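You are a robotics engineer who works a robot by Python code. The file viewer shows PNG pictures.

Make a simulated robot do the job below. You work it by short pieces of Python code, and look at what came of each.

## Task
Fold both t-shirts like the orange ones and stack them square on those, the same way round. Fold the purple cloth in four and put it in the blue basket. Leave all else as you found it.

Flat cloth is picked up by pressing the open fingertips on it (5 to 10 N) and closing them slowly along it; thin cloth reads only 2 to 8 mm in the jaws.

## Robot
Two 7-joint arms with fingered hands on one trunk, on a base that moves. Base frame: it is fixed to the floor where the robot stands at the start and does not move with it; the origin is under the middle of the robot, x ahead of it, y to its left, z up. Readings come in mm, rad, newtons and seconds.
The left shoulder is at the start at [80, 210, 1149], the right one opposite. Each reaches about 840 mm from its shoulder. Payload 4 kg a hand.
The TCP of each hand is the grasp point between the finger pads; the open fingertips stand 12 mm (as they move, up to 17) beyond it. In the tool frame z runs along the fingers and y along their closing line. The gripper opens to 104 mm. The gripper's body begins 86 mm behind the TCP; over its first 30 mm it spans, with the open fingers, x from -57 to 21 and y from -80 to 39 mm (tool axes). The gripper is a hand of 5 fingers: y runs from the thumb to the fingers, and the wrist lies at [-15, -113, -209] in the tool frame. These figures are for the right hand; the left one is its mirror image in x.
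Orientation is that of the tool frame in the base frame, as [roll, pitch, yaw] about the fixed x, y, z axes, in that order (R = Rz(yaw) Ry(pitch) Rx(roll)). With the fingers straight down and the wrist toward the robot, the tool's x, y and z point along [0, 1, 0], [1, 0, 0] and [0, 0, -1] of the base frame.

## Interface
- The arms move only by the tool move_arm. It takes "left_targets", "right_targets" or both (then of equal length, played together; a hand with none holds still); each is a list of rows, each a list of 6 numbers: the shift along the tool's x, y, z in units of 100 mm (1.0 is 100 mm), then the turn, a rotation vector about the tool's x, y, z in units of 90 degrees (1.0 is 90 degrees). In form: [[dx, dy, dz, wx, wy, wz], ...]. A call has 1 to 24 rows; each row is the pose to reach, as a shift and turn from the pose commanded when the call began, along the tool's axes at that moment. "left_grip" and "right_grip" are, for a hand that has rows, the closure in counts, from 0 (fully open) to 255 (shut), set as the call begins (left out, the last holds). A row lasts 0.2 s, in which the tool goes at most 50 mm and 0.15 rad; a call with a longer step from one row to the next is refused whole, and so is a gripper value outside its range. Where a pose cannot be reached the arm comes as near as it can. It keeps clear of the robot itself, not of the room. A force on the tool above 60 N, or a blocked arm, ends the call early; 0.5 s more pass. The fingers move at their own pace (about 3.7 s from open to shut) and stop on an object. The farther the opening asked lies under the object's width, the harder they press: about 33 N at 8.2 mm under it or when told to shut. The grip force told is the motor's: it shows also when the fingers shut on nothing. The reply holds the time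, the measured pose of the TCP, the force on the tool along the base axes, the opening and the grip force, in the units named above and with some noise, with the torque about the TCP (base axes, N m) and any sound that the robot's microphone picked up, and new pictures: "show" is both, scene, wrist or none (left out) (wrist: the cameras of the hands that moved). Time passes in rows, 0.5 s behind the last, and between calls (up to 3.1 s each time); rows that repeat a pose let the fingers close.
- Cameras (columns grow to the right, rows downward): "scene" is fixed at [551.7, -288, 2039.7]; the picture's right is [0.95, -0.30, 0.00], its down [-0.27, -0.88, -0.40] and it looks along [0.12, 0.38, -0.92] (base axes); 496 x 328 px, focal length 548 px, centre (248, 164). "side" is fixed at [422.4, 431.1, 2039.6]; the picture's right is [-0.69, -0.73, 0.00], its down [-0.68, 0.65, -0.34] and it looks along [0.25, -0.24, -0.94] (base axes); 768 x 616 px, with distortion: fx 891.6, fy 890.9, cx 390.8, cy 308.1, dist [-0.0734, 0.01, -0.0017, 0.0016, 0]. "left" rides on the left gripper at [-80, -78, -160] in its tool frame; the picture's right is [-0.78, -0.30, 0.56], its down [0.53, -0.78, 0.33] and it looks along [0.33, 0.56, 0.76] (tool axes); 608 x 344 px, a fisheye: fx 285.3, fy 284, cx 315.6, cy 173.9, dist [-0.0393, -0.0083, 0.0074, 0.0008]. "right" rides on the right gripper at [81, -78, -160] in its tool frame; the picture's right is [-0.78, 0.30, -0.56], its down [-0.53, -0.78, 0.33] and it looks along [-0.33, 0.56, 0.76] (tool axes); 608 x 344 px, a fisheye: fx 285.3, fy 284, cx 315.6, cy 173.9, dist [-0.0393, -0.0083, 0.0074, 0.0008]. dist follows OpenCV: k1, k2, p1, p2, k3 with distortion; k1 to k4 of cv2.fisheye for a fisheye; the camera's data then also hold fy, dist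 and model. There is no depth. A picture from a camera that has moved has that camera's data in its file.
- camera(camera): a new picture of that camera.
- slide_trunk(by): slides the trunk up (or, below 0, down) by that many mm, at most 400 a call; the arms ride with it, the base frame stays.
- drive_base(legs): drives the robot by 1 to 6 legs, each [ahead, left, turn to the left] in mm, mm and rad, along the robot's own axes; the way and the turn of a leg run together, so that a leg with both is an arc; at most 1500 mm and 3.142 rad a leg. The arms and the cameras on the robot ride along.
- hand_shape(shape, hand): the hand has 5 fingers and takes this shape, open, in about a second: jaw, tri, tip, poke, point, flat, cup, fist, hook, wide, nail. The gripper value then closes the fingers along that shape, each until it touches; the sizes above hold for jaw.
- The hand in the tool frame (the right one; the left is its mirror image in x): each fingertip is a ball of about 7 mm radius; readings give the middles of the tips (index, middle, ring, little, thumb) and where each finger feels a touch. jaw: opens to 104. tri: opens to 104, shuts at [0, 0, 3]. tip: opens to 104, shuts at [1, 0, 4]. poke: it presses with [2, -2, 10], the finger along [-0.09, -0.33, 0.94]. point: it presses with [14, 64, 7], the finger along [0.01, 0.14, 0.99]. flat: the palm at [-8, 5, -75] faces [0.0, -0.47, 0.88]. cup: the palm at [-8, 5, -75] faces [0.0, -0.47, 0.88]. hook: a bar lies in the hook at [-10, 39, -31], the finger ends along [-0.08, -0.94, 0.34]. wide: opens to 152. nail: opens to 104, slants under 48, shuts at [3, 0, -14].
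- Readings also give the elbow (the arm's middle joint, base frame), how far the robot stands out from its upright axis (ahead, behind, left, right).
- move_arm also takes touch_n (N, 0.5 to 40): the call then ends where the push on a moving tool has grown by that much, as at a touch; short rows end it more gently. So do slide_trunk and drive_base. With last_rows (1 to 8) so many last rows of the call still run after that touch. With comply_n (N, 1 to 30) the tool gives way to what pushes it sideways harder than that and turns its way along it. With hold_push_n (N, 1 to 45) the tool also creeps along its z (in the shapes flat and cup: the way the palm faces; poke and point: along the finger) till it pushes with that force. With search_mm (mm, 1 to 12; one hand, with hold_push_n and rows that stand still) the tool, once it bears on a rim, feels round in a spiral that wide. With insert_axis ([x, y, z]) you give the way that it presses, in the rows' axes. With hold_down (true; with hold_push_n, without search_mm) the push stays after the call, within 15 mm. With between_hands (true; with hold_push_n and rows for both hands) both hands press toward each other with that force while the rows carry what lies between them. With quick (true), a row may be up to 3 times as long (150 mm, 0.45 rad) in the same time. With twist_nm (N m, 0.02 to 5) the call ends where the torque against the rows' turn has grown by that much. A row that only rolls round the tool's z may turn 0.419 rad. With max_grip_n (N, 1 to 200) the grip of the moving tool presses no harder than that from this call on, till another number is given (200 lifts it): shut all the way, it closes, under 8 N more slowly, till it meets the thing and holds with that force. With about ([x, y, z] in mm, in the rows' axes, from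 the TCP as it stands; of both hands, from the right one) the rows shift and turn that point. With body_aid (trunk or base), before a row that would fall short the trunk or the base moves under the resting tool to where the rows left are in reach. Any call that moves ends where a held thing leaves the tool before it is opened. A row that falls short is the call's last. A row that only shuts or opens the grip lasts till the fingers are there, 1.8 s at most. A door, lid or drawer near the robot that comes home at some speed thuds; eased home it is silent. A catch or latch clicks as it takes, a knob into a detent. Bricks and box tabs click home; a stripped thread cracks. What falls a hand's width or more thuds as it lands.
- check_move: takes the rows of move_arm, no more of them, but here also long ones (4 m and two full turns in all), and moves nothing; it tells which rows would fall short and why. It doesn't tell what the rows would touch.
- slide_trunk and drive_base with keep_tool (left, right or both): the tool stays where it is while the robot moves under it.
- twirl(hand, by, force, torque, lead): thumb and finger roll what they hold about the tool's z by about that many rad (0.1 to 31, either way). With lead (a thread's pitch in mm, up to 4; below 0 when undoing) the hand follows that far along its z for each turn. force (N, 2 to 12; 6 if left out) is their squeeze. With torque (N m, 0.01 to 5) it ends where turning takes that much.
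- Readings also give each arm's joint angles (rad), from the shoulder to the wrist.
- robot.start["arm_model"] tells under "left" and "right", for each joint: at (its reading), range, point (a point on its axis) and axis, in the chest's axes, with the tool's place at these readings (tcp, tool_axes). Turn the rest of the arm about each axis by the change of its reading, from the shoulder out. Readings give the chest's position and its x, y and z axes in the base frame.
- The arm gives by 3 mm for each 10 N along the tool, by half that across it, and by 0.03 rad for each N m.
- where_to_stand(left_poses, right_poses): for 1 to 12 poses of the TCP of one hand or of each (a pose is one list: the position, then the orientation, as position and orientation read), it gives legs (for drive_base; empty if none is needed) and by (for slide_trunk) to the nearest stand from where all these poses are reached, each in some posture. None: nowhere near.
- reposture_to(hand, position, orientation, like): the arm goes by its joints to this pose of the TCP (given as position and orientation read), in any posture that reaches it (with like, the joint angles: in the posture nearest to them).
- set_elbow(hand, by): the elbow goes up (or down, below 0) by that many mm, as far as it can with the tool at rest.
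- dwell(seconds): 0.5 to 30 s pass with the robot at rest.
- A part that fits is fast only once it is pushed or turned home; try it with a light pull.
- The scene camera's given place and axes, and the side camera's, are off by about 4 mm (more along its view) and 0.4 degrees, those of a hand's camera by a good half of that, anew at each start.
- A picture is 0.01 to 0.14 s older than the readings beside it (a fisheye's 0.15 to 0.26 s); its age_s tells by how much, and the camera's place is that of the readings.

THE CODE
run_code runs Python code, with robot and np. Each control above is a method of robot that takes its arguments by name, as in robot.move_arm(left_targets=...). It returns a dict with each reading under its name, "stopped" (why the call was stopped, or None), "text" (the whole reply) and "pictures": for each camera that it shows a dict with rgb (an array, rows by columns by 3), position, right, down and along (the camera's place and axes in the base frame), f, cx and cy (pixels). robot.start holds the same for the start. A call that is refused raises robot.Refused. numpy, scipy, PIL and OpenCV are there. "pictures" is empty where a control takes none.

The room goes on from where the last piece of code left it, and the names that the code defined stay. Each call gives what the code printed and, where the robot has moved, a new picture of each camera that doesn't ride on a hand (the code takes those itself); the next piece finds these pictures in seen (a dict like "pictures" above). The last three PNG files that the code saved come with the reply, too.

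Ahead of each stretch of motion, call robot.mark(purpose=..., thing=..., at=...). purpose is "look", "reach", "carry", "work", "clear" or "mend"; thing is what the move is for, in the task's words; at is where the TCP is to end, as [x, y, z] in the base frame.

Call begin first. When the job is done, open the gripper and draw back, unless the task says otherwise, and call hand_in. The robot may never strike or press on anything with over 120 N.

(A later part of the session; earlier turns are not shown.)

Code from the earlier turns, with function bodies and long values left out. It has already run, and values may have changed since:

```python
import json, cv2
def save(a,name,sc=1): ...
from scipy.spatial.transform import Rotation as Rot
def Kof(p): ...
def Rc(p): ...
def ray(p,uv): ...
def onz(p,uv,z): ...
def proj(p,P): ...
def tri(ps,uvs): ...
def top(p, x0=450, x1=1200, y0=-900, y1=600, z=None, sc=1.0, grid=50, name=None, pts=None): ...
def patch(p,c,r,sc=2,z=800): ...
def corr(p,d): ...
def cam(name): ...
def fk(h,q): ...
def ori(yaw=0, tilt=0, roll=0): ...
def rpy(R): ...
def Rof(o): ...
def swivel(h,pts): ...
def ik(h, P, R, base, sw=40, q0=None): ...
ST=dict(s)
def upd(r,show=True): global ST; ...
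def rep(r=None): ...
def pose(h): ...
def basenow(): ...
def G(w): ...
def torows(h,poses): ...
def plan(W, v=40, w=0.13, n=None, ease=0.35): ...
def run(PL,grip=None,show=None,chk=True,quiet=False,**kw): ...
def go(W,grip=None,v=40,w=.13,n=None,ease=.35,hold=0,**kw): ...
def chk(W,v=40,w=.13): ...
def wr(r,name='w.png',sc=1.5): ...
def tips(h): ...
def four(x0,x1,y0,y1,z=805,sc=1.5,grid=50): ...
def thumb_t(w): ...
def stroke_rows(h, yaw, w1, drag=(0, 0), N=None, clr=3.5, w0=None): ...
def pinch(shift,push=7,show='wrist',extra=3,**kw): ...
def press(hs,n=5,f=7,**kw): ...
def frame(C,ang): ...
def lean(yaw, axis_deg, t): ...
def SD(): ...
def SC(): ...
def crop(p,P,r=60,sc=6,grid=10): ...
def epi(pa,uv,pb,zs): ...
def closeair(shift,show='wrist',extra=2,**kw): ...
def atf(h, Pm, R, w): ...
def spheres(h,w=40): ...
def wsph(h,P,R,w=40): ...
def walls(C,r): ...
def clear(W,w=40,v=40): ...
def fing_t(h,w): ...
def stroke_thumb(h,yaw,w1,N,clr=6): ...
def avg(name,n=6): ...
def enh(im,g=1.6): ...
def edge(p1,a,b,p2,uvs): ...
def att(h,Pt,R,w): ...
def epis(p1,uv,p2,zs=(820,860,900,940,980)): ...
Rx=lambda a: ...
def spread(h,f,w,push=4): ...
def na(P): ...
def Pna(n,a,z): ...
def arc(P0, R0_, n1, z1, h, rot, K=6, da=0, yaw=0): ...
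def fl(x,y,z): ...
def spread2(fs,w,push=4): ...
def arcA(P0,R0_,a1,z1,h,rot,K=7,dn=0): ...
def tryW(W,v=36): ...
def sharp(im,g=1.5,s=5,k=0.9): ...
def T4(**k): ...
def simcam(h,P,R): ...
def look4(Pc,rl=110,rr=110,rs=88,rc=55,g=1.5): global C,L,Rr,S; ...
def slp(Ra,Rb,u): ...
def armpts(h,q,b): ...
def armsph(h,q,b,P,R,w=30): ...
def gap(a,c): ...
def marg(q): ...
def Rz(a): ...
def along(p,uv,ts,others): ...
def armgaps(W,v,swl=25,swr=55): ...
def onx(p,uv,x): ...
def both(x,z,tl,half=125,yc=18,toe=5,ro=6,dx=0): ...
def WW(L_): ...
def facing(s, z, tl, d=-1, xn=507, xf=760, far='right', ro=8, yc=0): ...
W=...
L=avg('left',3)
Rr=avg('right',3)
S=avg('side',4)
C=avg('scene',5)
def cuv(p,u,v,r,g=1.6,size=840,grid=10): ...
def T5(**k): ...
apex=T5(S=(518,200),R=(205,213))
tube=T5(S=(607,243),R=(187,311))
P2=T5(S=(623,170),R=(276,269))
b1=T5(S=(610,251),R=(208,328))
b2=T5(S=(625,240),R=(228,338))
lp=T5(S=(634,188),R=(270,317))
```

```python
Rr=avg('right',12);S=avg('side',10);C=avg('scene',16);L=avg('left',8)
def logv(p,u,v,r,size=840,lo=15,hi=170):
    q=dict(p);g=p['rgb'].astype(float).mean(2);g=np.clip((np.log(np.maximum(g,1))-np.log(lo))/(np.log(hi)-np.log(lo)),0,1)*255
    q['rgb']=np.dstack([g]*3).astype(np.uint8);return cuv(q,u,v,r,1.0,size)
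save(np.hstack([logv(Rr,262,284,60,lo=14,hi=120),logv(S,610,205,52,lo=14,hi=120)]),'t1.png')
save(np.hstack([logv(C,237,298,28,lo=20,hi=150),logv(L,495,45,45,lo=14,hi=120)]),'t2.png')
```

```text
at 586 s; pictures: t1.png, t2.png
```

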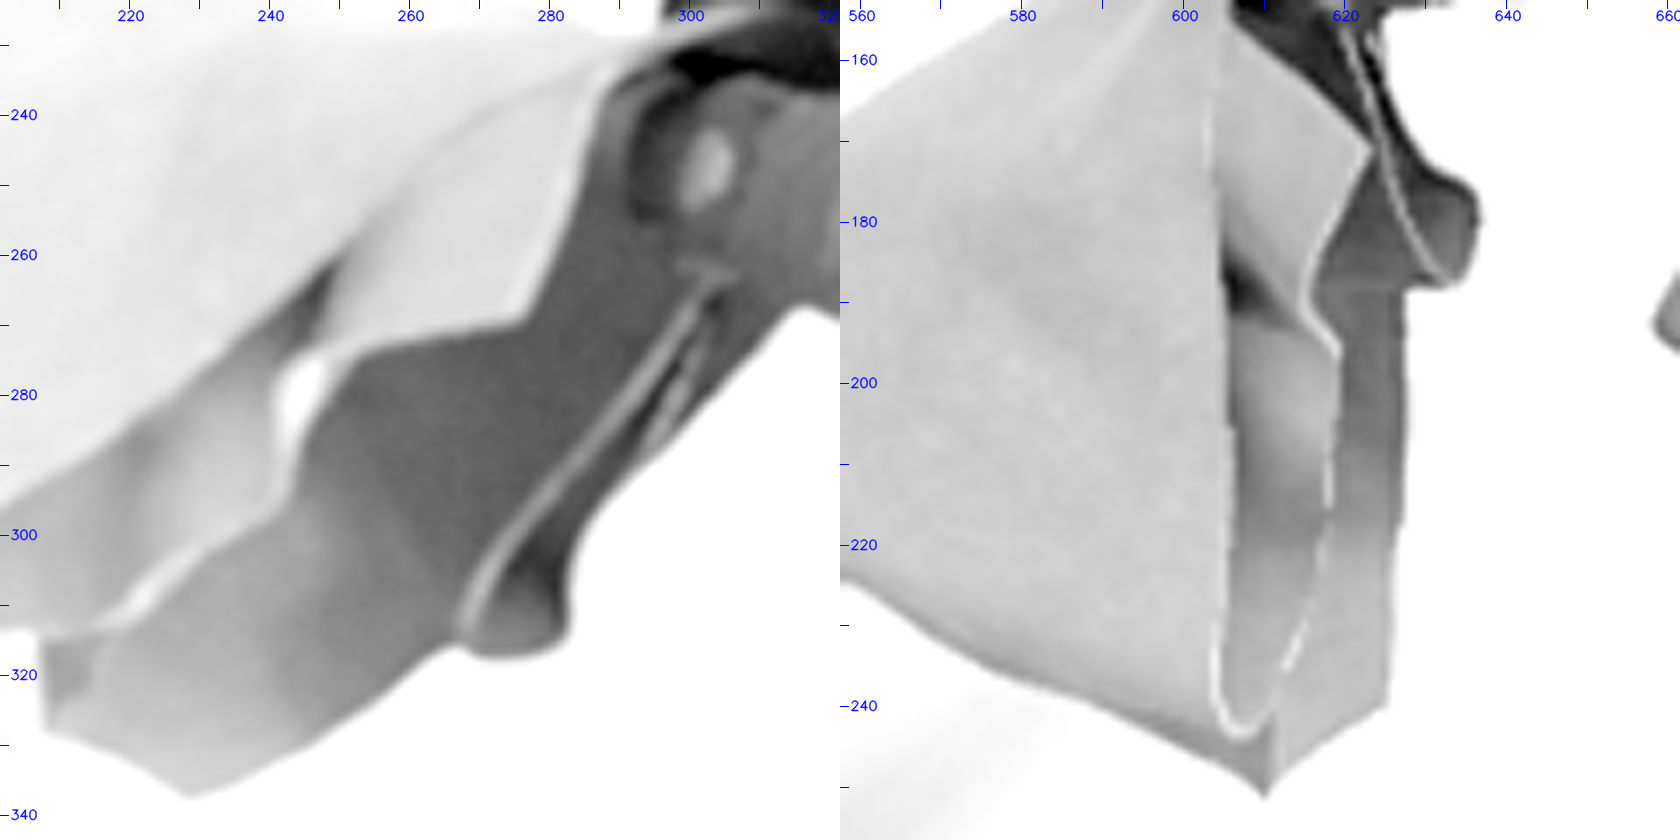

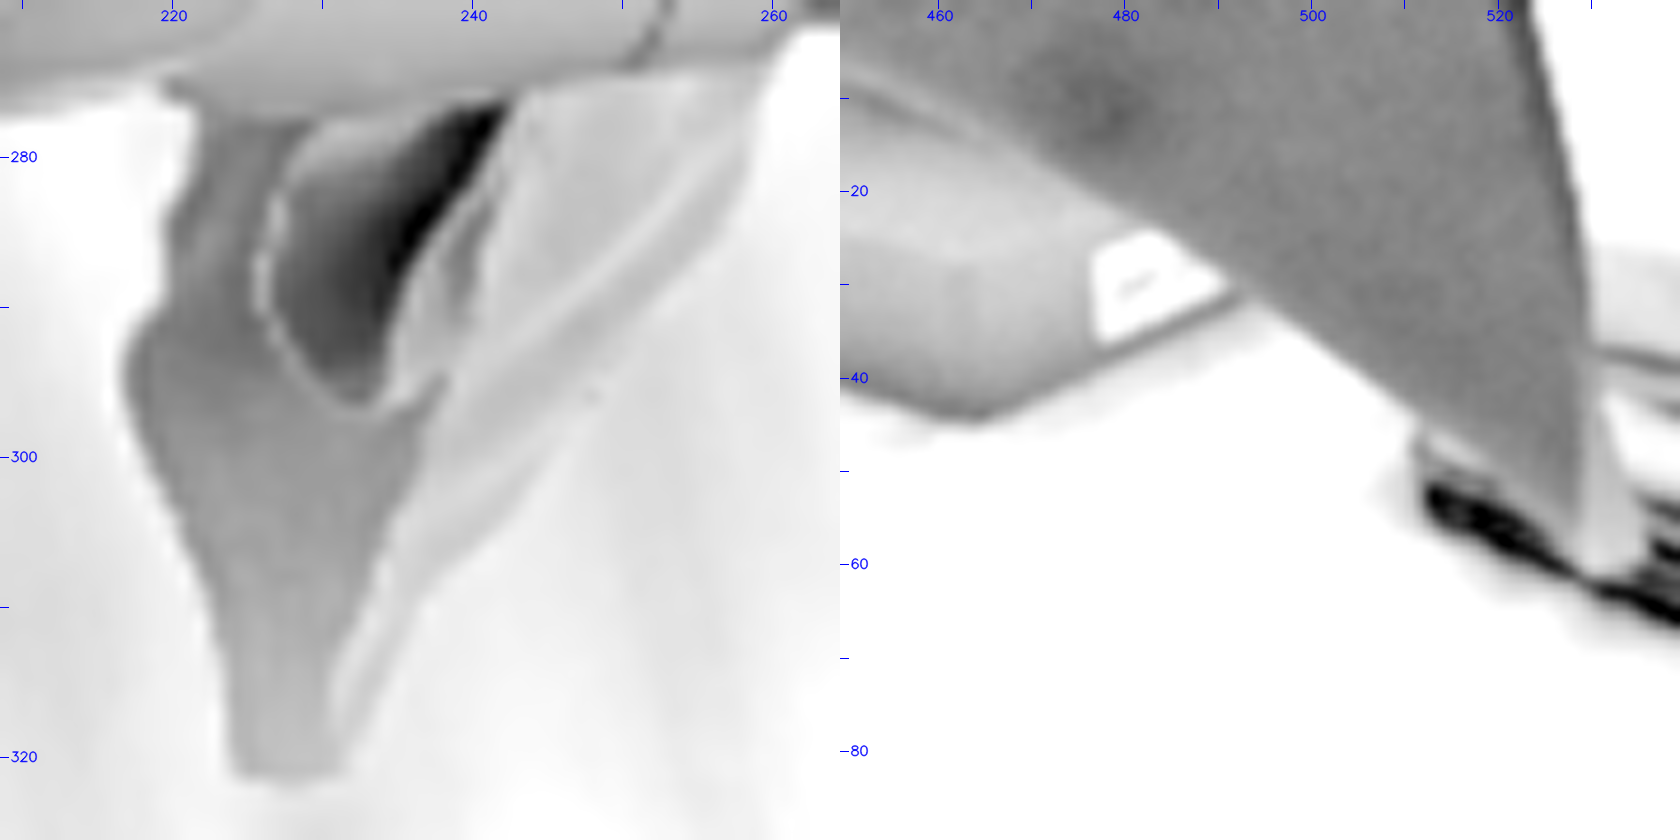

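```python
print(edge(S,(625,240),(627,195),Rr,[(228,337),(237,334),(245,330),(255,323),(265,316)]).round(0))
print(edge(S,(625,240),(610,251),Rr,[(228,337),(220,333),(209,328)]).round(0))
print(edge(L,(529,58),(524,0),C,[(222,310),(219,302),(216.5,295),(220,286),(222,278)]).round(0))
print(edge(L,(536,58),(530,40),C,[(224,321),(231,320),(232,312),(235,302),(239,292)]).round(0))
for X in [b2,b1,[561,-113,955],[573,-147,975]]: print([proj(p,X)[0].round(0).tolist() for p in (L,Rr,S,C)])
```

```text
[[ 558. -131.  976.]
 [ 566. -141.  979.]
 [ 573. -143.  997.]
 [ 580. -136. 1038.]
 [ 585. -131. 1069.]]
[[ 566. -158.  898.]
 [ 566. -140.  909.]
 [ 563. -112.  945.]]
[[ 561. -120.  936.]
 [ 559. -108.  960.]
 [ 558.  -97.  981.]
 [ 568.  -97. 1057.]
 [ 574.  -96. 1109.]]
[[ 559. -143.  950.]
 [ 572. -148.  971.]
 [ 577. -138.  992.]
 [ 587. -127. 1022.]
 [ 598. -117. 1054.]]
[[536.0, 57.0], [228.0, 338.0], [625.0, 240.0], [223.0, 319.0]]
[[529.0, 51.0], [208.0, 328.0], [610.0, 251.0], [218.0, 298.0]]
[[529.0, 61.0], [211.0, 330.0], [610.0, 251.0], [221.0, 305.0]]
[[530.0, 39.0], [241.0, 331.0], [624.0, 222.0], [231.0, 319.0]]
at 586 s; pictures: none, as the robot has not moved
```

```python
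PR0,RR0=pose('right');prel=np.array([567.6,-128,967.5])-PR0
def Rzd(a): return Rot.from_euler('z',a,degrees=True).as_matrix()
res=[]
for bx in(48,180):
 b=(bx,40,0,1178)
 for yaw in(-20,-35,-50):
  for (gx,gy,gz) in[(700,-85,1200),(700,50,1200),(760,-50,1200),(660,0,1200)]:
    Pg=np.array([gx,gy,gz],float)+[0,0,0];Rg=Rzd(yaw)@RR0
    bestR=None
    for sw in(20,50,80):
        q,e,el,sv=ik('right',Pg,Rg,b,sw,np.array(ST['right_joint angles']))
        s=(e>2,-round(marg(q),2))
        if bestR is None or s<bestR[0]:bestR=(s,q,e,sw)
    if bestR[2]>5: continue
    Pp=Pg+Rzd(yaw)@prel
    for mis in(0,-20):
        hz=84+yaw+mis
        Rl=ori(hz-90,15,85)
        bestL=None
        for sw in(20,50,80,110):
          for q0 in(np.array(ST['left_joint angles']),np.array([.3,.6,-.5,1.5,2.0,-.5,0]),np.array([.3,.6,-.5,1.5,-1.5,.5,0])):
            q,e,el,sv=ik('left',Pp,Rl,b,sw,q0)
            s=(e>2,-round(marg(q),2))
            if bestL is None or s<bestL[0]:bestL=(s,q,e,sw,el)
        g=gap(armsph('right',bestR[1],b,Pg,Rg),armsph('left',bestL[1],b,Pp,Rl))
        print(bx,yaw,(gx,gy),mis,'R',round(bestR[2]),-bestR[0][1],bestR[3],'L',round(bestL[2]),-bestL[0][1],bestL[3],bestL[1].round(1),bestL[4].round(0),'gap',round(g))
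```

```text
48 -20 (700, -85) 0 R 0 0.33 80 L 10 0.03 20 [-1.   1.2 -0.4  0.1 -1.3 -1.5  0.6] [ 280.   24. 1051.] gap 143
48 -20 (700, -85) -20 R 0 0.33 80 L 0 0.76 20 [-0.8  0.8 -0.4  0.8 -1.4 -1.2  0.3] [274. 109. 958.] gap 163
48 -20 (700, 50) 0 R 0 0.29 80 L 0 0.53 20 [-0.6  0.7 -0.5  1.  -1.3 -1.5  0.2] [281. 152. 940.] gap 168
48 -20 (700, 50) -20 R 0 0.29 80 L 0 0.88 20 [-0.3  0.5 -0.7  1.4 -1.3 -1.1  0.1] [249. 223. 906.] gap 169
48 -20 (760, -50) 0 R 0 0.42 50 L 14 0.03 20 [-0.9  1.2 -0.4  0.1 -1.4 -1.4  0.6] [ 306.   44. 1052.] gap 113
48 -20 (760, -50) -20 R 0 0.42 50 L 0 0.7 20 [-0.7  0.8 -0.4  0.7 -1.4 -1.1  0.4] [295. 122. 965.] gap 136
48 -20 (660, 0) 0 R 0 0.21 80 L 0 0.41 20 [-0.8  0.8 -0.5  0.9 -1.3 -1.6  0.3] [271. 119. 950.] gap 161
48 -20 (660, 0) -20 R 0 0.21 80 L 0 0.74 20 [-0.5  0.5 -0.7  1.3 -1.3 -1.3  0.1] [248. 193. 910.] gap 169
48 -35 (700, -85) 0 R 0 0.18 80 L 0 0.69 20 [-0.8  0.8 -0.4  0.8 -1.3 -1.3  0.3] [275. 106. 960.] gap 159
48 -35 (700, -85) -20 R 0 0.18 80 L 0 1.06 20 [-0.5  0.6 -0.6  1.2 -1.3 -0.9  0.2] [260. 182. 918.] gap 169
48 -35 (700, 50) 0 R 0 0.24 80 L 0 0.8 20 [-0.3  0.5 -0.7  1.3 -1.3 -1.2  0.1] [251. 221. 907.] gap 168
48 -35 (700, 50) -20 R 0 0.24 80 L 0 0.97 20 [ 0.2  0.3 -1.   1.6 -1.2 -0.8  0.1] [212. 281. 893.] gap 169
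48 -35 (760, -50) 0 R 0 0.38 20 L 0 0.67 20 [-0.7  0.9 -0.4  0.7 -1.4 -1.2  0.4] [297. 120. 968.] gap 135
48 -35 (760, -50) -20 R 0 0.38 20 L 0 1.08 20 [-0.4  0.6 -0.6  1.1 -1.3 -0.8  0.2] [276. 192. 925.] gap 133
48 -35 (660, 0) 0 R 0 0.03 20 L 0 0.65 20 [-0.5  0.5 -0.7  1.3 -1.3 -1.4  0.1] [250. 191. 911.] gap 65
48 -35 (660, 0) -20 R 0 0.03 20 L 0 0.99 20 [-0.1  0.3 -1.   1.6 -1.2 -0.9  0.1] [219. 261. 893.] gap 72
48 -50 (700, -85) 0 R 0 0.05 20 L 0 0.98 20 [-0.5  0.6 -0.6  1.2 -1.3 -1.   0.2] [261. 179. 919.] gap 91
48 -50 (700, -85) -20 R 0 0.05 20 L 0 1.14 20 [-0.2  0.4 -0.8  1.4 -1.2 -0.6  0.1] [241. 241. 901.] gap 111
48 -50 (700, 50) 0 R 5 0.03 20 L 0 0.98 20 [ 0.1  0.3 -1.   1.6 -1.2 -0.8  0.1] [215. 279. 893.] gap 168
48 -50 (700, 50) -20 R 5 0.03 20 L 0 0.86 20 [ 0.7  0.3 -1.3  1.7 -0.9 -0.3 -0.2] [177. 315. 890.] gap 169
48 -50 (660, 0) 0 R 0 0.03 20 L 0 0.99 20 [-0.1  0.4 -1.   1.6 -1.3 -1.   0.1] [221. 258. 894.] gap 87
48 -50 (660, 0) -20 R 0 0.03 20 L 0 0.83 20 [ 0.6  0.3 -1.4  1.7 -1.1 -0.5 -0. ] [182. 310. 890.] gap 106
180 -20 (700, -85) 0 R 0 0.03 20 L 0 0.2 20 [-1.1  0.9 -0.4  0.6 -1.3 -1.8  0.3] [368.  54. 978.] gap 47
180 -20 (700, -85) -20 R 0 0.03 20 L 0 0.47 20 [-0.9  0.6 -0.6  1.1 -1.3 -1.5  0.2] [363. 131. 923.] gap 71
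180 -20 (700, 50) 0 R 0 0.03 20 L 0 0.23 20 [-0.6  0.5 -0.7  1.3 -1.4 -1.8  0.1] [368. 182. 907.] gap 66
180 -20 (700, 50) -20 R 0 0.03 20 L 0 0.55 20 [-0.1  0.3 -1.2  1.7 -1.3 -1.5  0.1] [344. 256. 891.] gap 42
180 -20 (760, -50) 0 R 0 0.03 20 L 0 0.33 20 [-0.9  0.9 -0.4  0.7 -1.3 -1.7  0.3] [393.  79. 970.] gap 45
180 -20 (760, -50) -20 R 0 0.03 20 L 0 0.62 20 [-0.7  0.6 -0.6  1.2 -1.3 -1.4  0.2] [379. 156. 919.] gap 47
180 -20 (660, 0) 0 R 0 0.03 20 L 0 0.11 20 [-0.9  0.6 -0.6  1.2 -1.4 -1.9  0.1] [361. 140. 918.] gap 66
180 -20 (660, 0) -20 R 0 0.03 20 L 0 0.39 20 [-0.5  0.4 -0.9  1.5 -1.4 -1.6  0.1] [349. 212. 895.] gap 57
180 -35 (700, -85) 0 R 0 0.03 20 L 0 0.39 20 [-0.9  0.6 -0.6  1.1 -1.3 -1.6  0.2] [364. 129. 924.] gap 71
180 -35 (700, -85) -20 R 0 0.03 20 L 0 0.73 20 [-0.6  0.4 -0.9  1.5 -1.3 -1.3  0.1] [355. 206. 897.] gap 49
180 -35 (700, 50) 0 R 0 0.03 20 L 0 0.47 20 [-0.2  0.3 -1.2  1.7 -1.4 -1.5  0.1] [345. 254. 891.] gap 57
180 -35 (700, 50) -20 R 0 0.03 20 L 0 0.08 20 [-1.8 -0.1  0.7  1.9 -1.4 -0.9  0. ] [257. 307. 884.] gap 47
180 -35 (760, -50) 0 R 0 0.03 20 L 0 0.54 20 [-0.7  0.6 -0.6  1.2 -1.3 -1.5  0.2] [380. 154. 921.] gap 63
180 -35 (760, -50) -20 R 0 0.03 20 L 0 0.92 20 [-0.3  0.4 -0.9  1.5 -1.3 -1.1  0.1] [360. 229. 897.] gap 41
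180 -35 (660, 0) 0 R 0 0.03 20 L 0 0.31 20 [-0.6  0.4 -0.9  1.5 -1.4 -1.7  0.1] [350. 211. 895.] gap 62
180 -35 (660, 0) -20 R 0 0.03 20 L 0 0.03 20 [-1.8 -0.   0.6  1.8 -1.5 -1.1  0. ] [252. 271. 879.] gap 44
180 -50 (700, -85) 0 R 0 0.03 20 L 0 0.65 20 [-0.6  0.4 -0.8  1.5 -1.3 -1.4  0.1] [356. 204. 898.] gap 58
180 -50 (700, -85) -20 R 0 0.03 20 L 0 0.83 20 [ 0.1  0.3 -1.4  1.7 -1.2 -0.9  0.1] [335. 279. 890.] gap 43
180 -50 (700, 50) 0 R 0 0.03 20 L 0 0.15 20 [-1.7 -0.1  0.7  1.9 -1.5 -1.   0. ] [253. 301. 883.] gap 71
180 -50 (700, 50) -20 R 0 0.03 20 L 0 0.52 20 [-0.7 -0.3  0.   2.  -1.3 -0.3 -0. ] [179. 320. 897.] gap 76
180 -50 (760, -50) 0 R 0 0.03 20 L 0 0.84 20 [-0.4  0.4 -0.9  1.5 -1.3 -1.2  0.1] [361. 226. 897.] gap 60
180 -50 (760, -50) -20 R 0 0.03 20 L 0 0.86 20 [ 0.3  0.3 -1.3  1.7 -1.2 -0.7  0. ] [331. 290. 890.] gap 56
180 -50 (660, 0) 0 R 0 0.03 20 L 0 0.59 20 [ 0.2  0.3 -1.7  1.8 -1.4 -1.4  0.1] [333. 288. 890.] gap 57
180 -50 (660, 0) -20 R 0 0.03 20 L 0 0.38 20 [-1.5 -0.3  0.4  2.  -1.4 -0.7  0.1] [243. 347. 895.] gap 48
at 586 s; pictures: none, as the robot has not moved
```

```python
Pg=np.array([735,-10,1200.]);Rg=Rzd(-30)@RR0;Pp=Pg+Rzd(-30)@prel
Rl=ori(46-90,-18,86);pre=Pp-70*Rl[:,2]
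RL0=pose('left')[1]
W={'right':[(np.array([700,-35,1200.]),Rzd(-18)@RR0),(Pg,Rg),(Pg,Rg)],
   'left':[(np.array([545,150,968.]),slp(RL0,Rl,.4)),(np.array([560,20,970.]),slp(RL0,Rl,.8)),(pre,Rl)]}
print(Pp,pre,Rl.round(2));chk(W);clear(W,30)
PL=plan(W,40);b=basenow();q1=np.array(ST['right_joint angles']);q2=np.array(ST['left_joint angles'])
for (pl,rl),(pr,rr) in list(zip(PL['left'],PL['right']))[::2]:
    q1,e1,el1,_=ik('right',pr,rr,b,60,q1);q2,e2,el2,_=ik('left',pl,rl,b,25,q2)
    A=armsph('left',q2,b,pl,rl);m=A[0][:,0]+A[1]>515
    print(round(gap(armsph('right',q1,b,pr,rr),A)),round(marg(q1),2),round(marg(q2),2),'low',(A[0][m,2]-A[1][m]).min().round(0))
```

```text
[664.19  -17.846 967.1  ] [616.768 -69.126 971.744] [[ 0.27  0.68  0.68]
 [-0.16 -0.66  0.73]
 [ 0.95 -0.31 -0.07]]
16 left hand would fall short: row 10, 11, 12, 13, 14, 15, 16 (row 10: the arm would meet the other arm; short by 5.0 mm and 0.035 rad; the last pose is in reach with the trunk moved by 50.0 mm; with body_aid the robot looks for a place from which the rows are in reach)
left fingertips at the last pose, as now bent (base frame): [[630.0, -77.0, 960.0], [634.0, -80.0, 976.0], [638.0, -85.0, 993.0], [634.0, -99.0, 1007.0], [605.0, -54.0, 978.0]]
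right fingertips at the last pose, as now bent (base frame): [[737.0, -9.0, 1197.0], [729.0, -21.0, 1196.0], [721.0, -33.0, 1200.0], [746.0, -66.0, 1219.0], [724.0, -5.0, 1194.0]]
hand-hand [286, 274, 268, 257, 240, 230, 213, 200, 193, 193, 196, 201, 203, 201, 202, 206] walls b/l/r [352. 146. 431.]
250 0.03 0.57 low 948.0
268 0.23 0.52 low 950.0
241 0.24 0.45 low 952.0
206 0.24 0.38 low 954.0
147 0.27 0.34 low 952.0
76 0.3 0.35 low 950.0
50 0.3 0.4 low 949.0
64 0.3 0.52 low 949.0
at 586 s; pictures: scene, side
```

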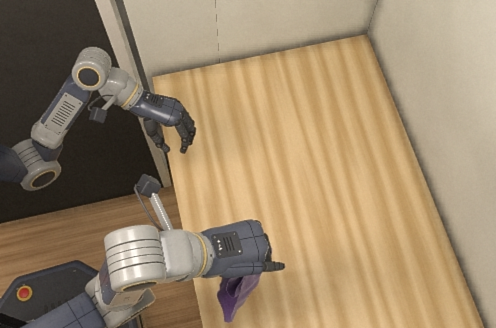

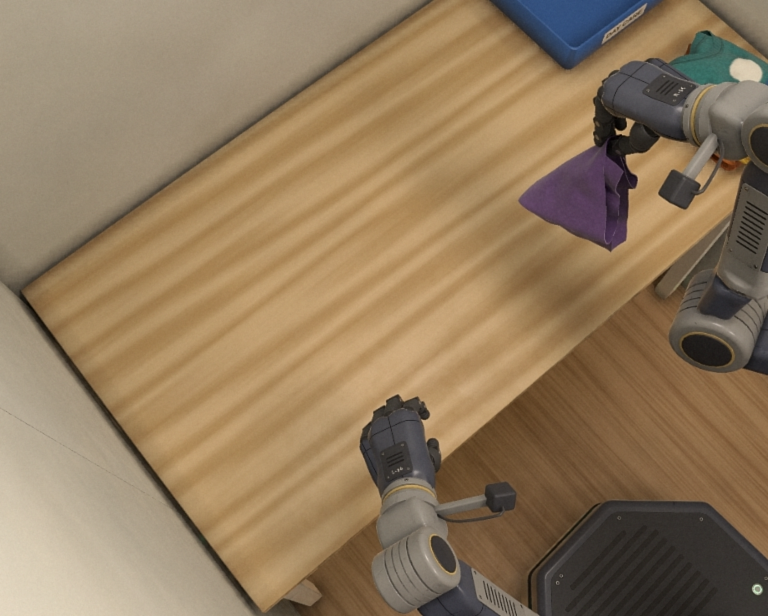

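```python
def mk(Pg,yaw,hz,back=65,tl=0):
    Rg=Rzd(yaw)@RR0;Pg=np.array(Pg,float);Pp=Pg+Rzd(yaw)@prel
    Rl=ori(hz-90,-18,86);pre=Pp-back*Rl[:,2]
    W={'right':[(PR0+.65*(Pg-PR0),Rzd(.6*yaw)@RR0),(Pg,Rg),(Pg,Rg)],
     'left':[(np.array([555,170,Pp[2]]),slp(RL0,Rl,.4)),(pre+[-45,65,0],slp(RL0,Rl,.8)),(pre,Rl)]}
    return W,Pp,Rl
for Pg_,yaw,hz in[((760,-10,1200),-30,40),((760,30,1200),-30,40),((770,0,1200),-35,35),((770,30,1230),-35,35),((780,-40,1200),-35,35),((750,50,1230),-30,40)]:
    W,Pp,Rl=mk(Pg_,yaw,hz);W['left'].append((Pp,Rl));W['right'].append(W['right'][-1]);print(Pg_,yaw,hz,end=' ');tryW(W,40)
```

```text
(760, -10, 1200) -30 40 18 every row is in reach
(760, 30, 1200) -30 40 18 every row is in reach
(770, 0, 1200) -35 35 19 every row is in reach
(770, 30, 1230) -35 35 19 right hand would fall short: row 11, 12, 13, 14, 15, 16, 17, 18, 19 (row 11: the arm would meet the robot's body; short by 5.0 mm and 0.017 rad; the last pose is in reach with the trunk moved by 100.0
(780, -40, 1200) -35 35 19 every row is in reach
(750, 50, 1230) -30 40 18 right hand would fall short: row 12, 13, 14, 15, 16, 17, 18 (row 12: the arm is stretched; short by 6.0 mm and 0.035 rad; the last pose is in reach with the trunk moved by 50.0 mm; with body_aid the r
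at 586 s; pictures: scene, side
```

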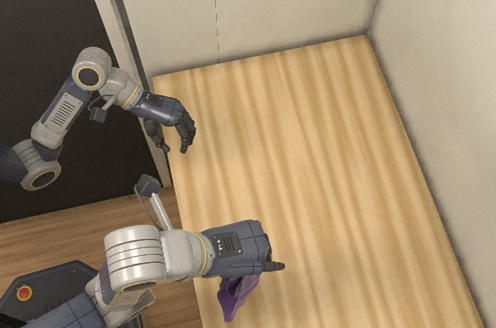

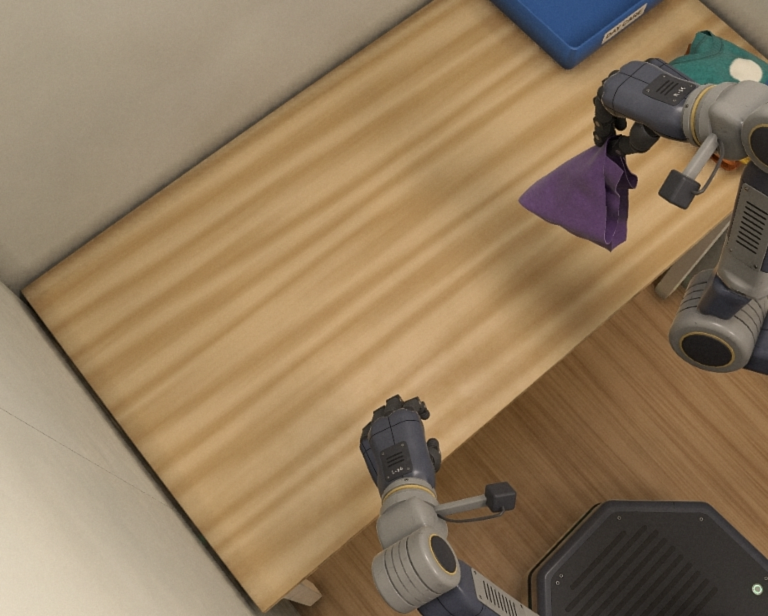

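```python
W,Pp,Rl=mk((760,10,1200),-30,42)
robot.mark(purpose='reach',thing='purple cloth',at=Pp.round(0).tolist())
r=go(W,grip={'left':32},v=38,hold=3)
look4(Pp+[0,0,20],rl=100,rr=90,rs=70,rc=45,g=1.7)
save(np.hstack([cv2.resize(enh(L['rgb'],1.3),None,fx=1.4,fy=1.4),cv2.resize(enh(Rr['rgb'],1.3),None,fx=1.4,fy=1.4)]),'t3.png')
```

```text
t 590.5 stopped None base [48.3, 39.7, 0.002] chest [54.4, 38.0, 1178.1]
  l [642.1, -41.8, 971.2] F [-2.6, 0.7, 1.9] w 32.8 g 0.0 el [356.0, 184.0, 990.0] q [-0.35, 0.92, -1.09, 1.17, -0.53, -1.46, -0.35]
  r [759.4, 10.4, 1200.0] F [-0.8, -1.4, 0.1] w 0.0 g 16.2 el [397.0, -36.0, 1213.0] q [-0.47, 1.75, 0.03, 0.37, -0.69, -1.57, 0.79]
   {"left joints allow a turn about the tool's z of": [1.396, -1.571], "right joints allow a turn about the tool's z of": [0.175, -1.396], 'stops so far': 1}
at 591 s; pictures: scene, side, t1.png, t2.png, t3.png
```

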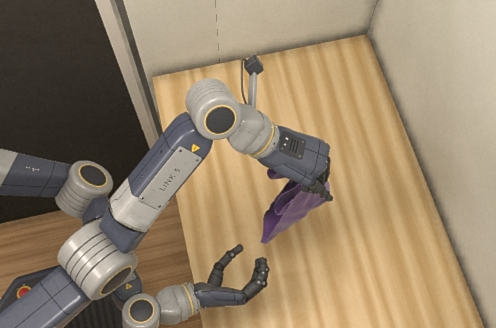

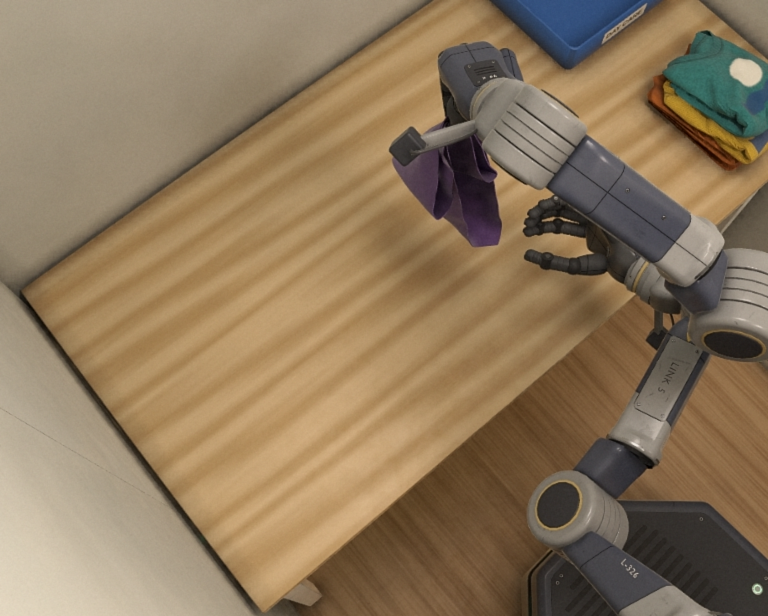

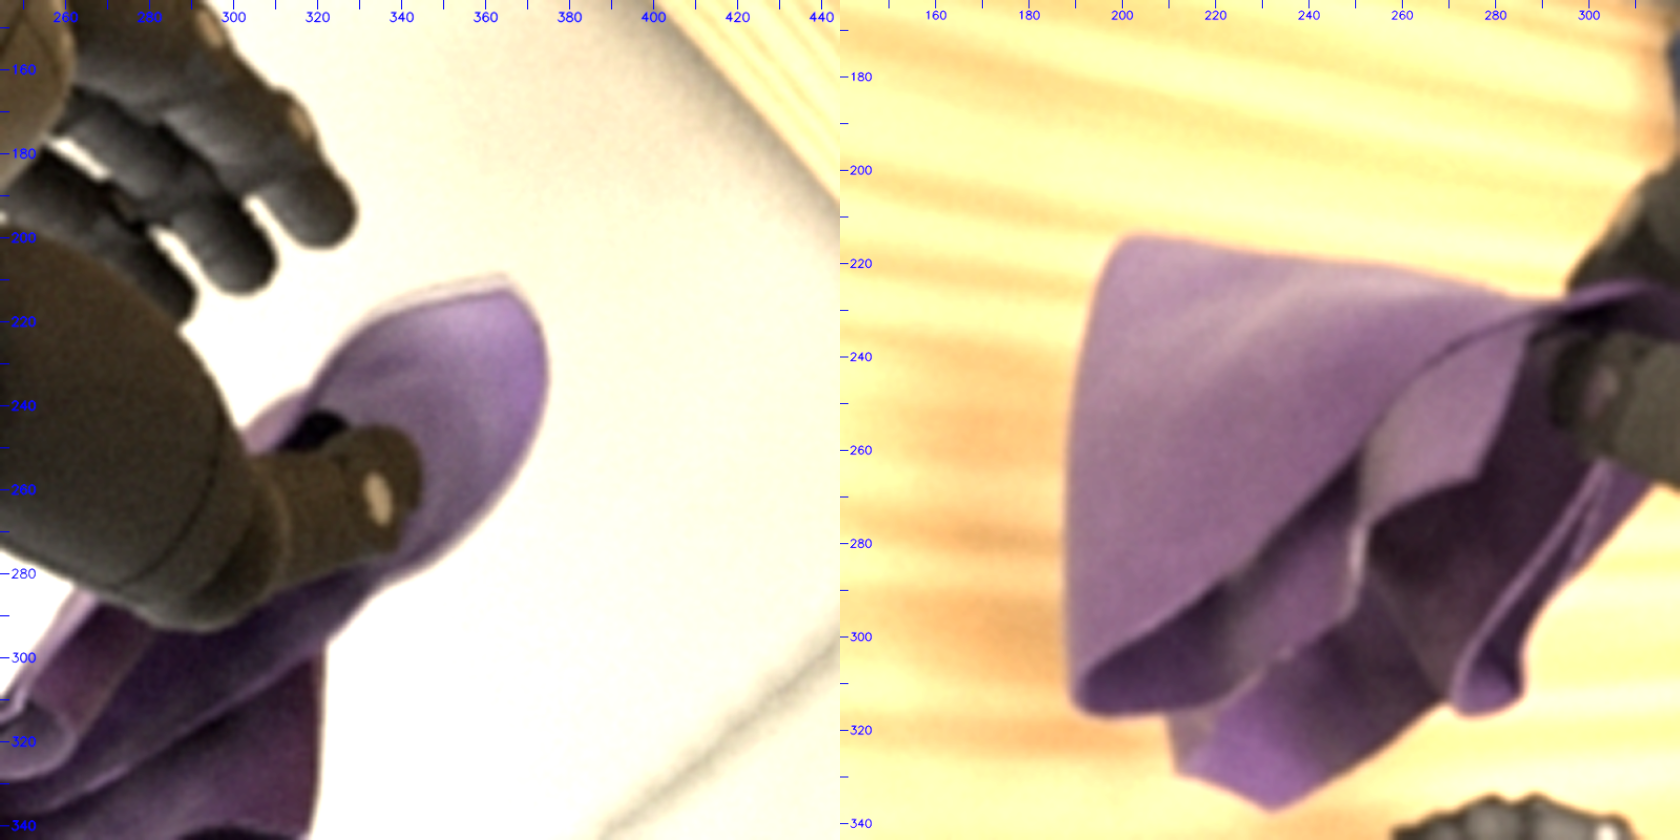

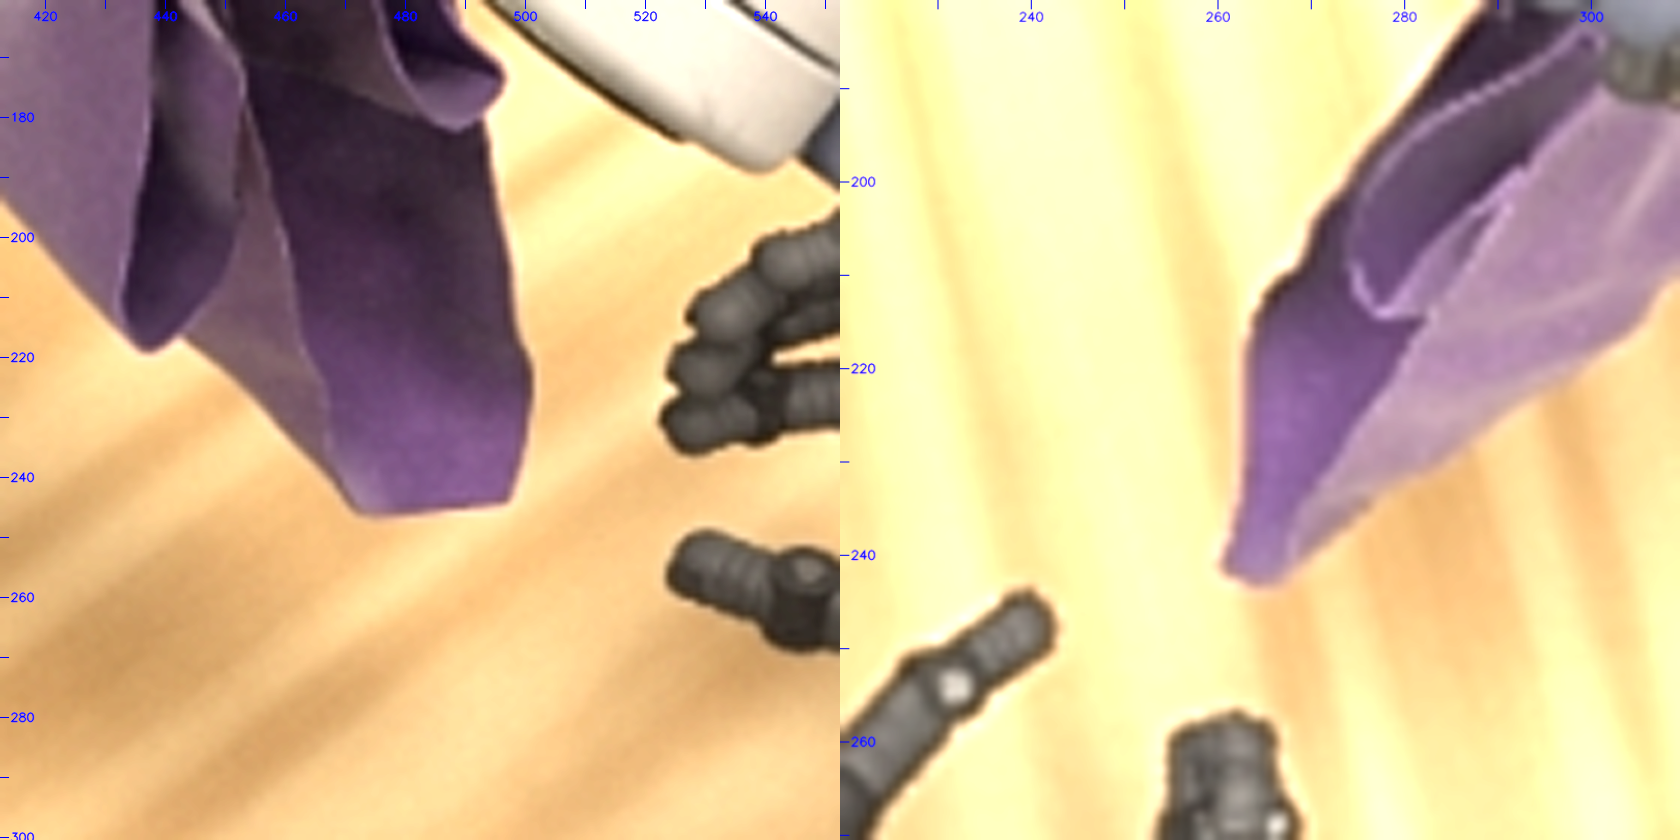

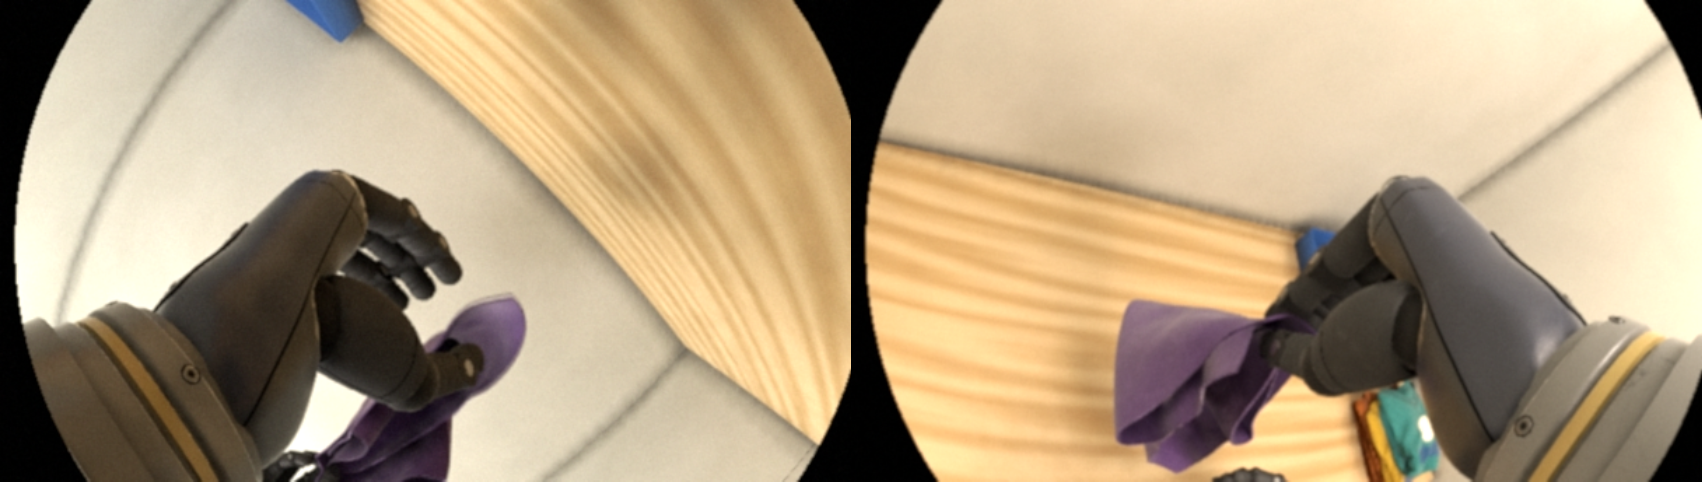

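```python
L=avg('left',4);Rr=avg('right',4);S=avg('side',4);C=avg('scene',5)
tp=T5(S=(498,244),R=(232,337),C=(260.5,241.5));tp2=T5(S=(498,244),L=(366,212));tp3=T5(L=(366,212),R=(232,337));tp4=T5(L=(366,212),C=(260.5,241.5))
b1=T5(S=(473,246),R=(212,329))
print(edge(S,(498,244),(501,222),L,[(360,213),(345,216),(335,220),(325,228)]).round(0))
print(edge(S,(498,244),(473,246),L,[(368,214),(373,222),(375,233),(373,245),(368,255)]).round(0))
PLf,RLf=pose('left')
print('tip in tool',((tp2-PLf)@RLf).round(0),((b1-PLf)@RLf).round(0))
save(np.hstack([cuv(L,345,240,45,1.5),cuv(S,490,230,40,1.7)]),'t1.png')
```

```text
{'S': (498, 244), 'R': (232, 337), 'C': (260.5, 241.5)} [674. -14. 946.] [2.1 1.5 0.7] to right grip 269.0 {'L': [369.0, 215.0]}
{'S': (498, 244), 'L': (366, 212)} [673. -16. 946.] [1. 1.] to right grip 270.0 {'R': [235.0, 338.0], 'C': [260.0, 243.0]}
{'L': (366, 212), 'R': (232, 337)} [675. -15. 946.] [2.1 2.1] to right grip 269.0 {'S': [496.0, 243.0], 'C': [261.0, 242.0]}
{'L': (366, 212), 'C': (260.5, 241.5)} [675. -15. 947.] [1.8 1.8] to right grip 268.0 {'R': [234.0, 337.0], 'S': [497.0, 243.0]}
{'S': (473, 246), 'R': (212, 329)} [691.  18. 959.] [1.3 1.3] to right grip 250.0 {'L': [380.0, 243.0], 'C': [264.0, 224.0]}
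[[676. -20. 950.]
 [681. -25. 961.]
 [684. -29. 970.]
 [686. -29. 981.]]
[[673. -15. 946.]
 [679.  -5. 949.]
 [684.   5. 955.]
 [684.  12. 964.]
 [681.  14. 973.]]
tip in tool [-21.  10.  42.] [-10.  -8.  77.]
at 591 s; pictures: t1.png
```

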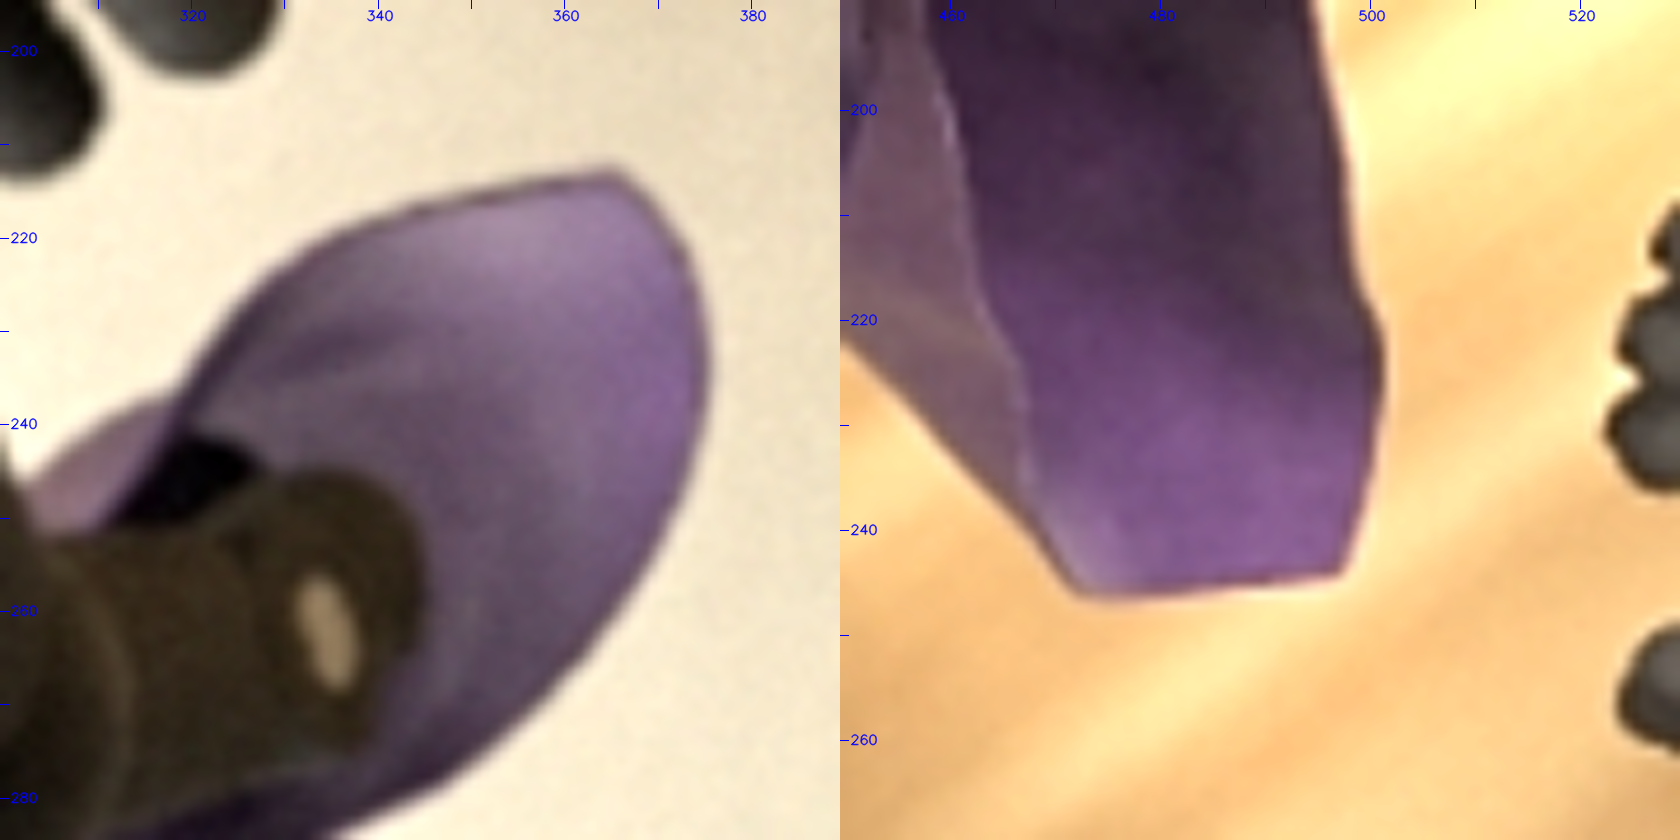

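```python
Rl=ori(51-90,-23,88);Pp=np.array([685.5,-11,966.])
W={'left':[(Pp-32*Rl[:,2],slp(RLf,Rl,.75)),(Pp,Rl)]}
chk(W,16)
robot.mark(purpose='reach',thing='purple cloth',at=Pp.round(0).tolist())
r=go(W,v=16,hold=1)
L=avg('left',4);Rr=avg('right',4);S=avg('side',4);C=avg('scene',5)
save(np.hstack([cuv(L,325,235,55,1.5),cuv(S,490,230,40,1.7)]),'t1.png')
save(np.hstack([cuv(Rr,235,305,38,1.6),cuv(C,262,235,25,1.5)]),'t2.png')
```

```text
4 every row is in reach
left fingertips at the last pose, as now bent (base frame): [[702.0, -20.0, 952.0], [708.0, -24.0, 967.0], [711.0, -30.0, 983.0], [710.0, -45.0, 996.0], [670.0, 5.0, 976.0]]
t 592.3 stopped None base [48.3, 39.7, 0.002] chest [54.6, 38.0, 1178.1]
  l [684.9, -10.6, 966.7] F [-0.1, -0.2, 1.5] w 32.8 g 0.1 el [367.0, 167.0, 1011.0] q [-0.4, 1.02, -1.03, 0.92, -0.49, -1.45, -0.37]
  r [759.1, 10.2, 1200.2] F [-0.1, -0.9, -0.6] w 0.0 g 16.5 el [397.0, -36.0, 1213.0] q [-0.47, 1.75, 0.03, 0.37, -0.69, -1.57, 0.79]
   {"left joints allow a turn about the tool's z of": [0.873, -1.222], 'stops so far': 1}
at 592 s; pictures: scene, side, t1.png, t2.png
```

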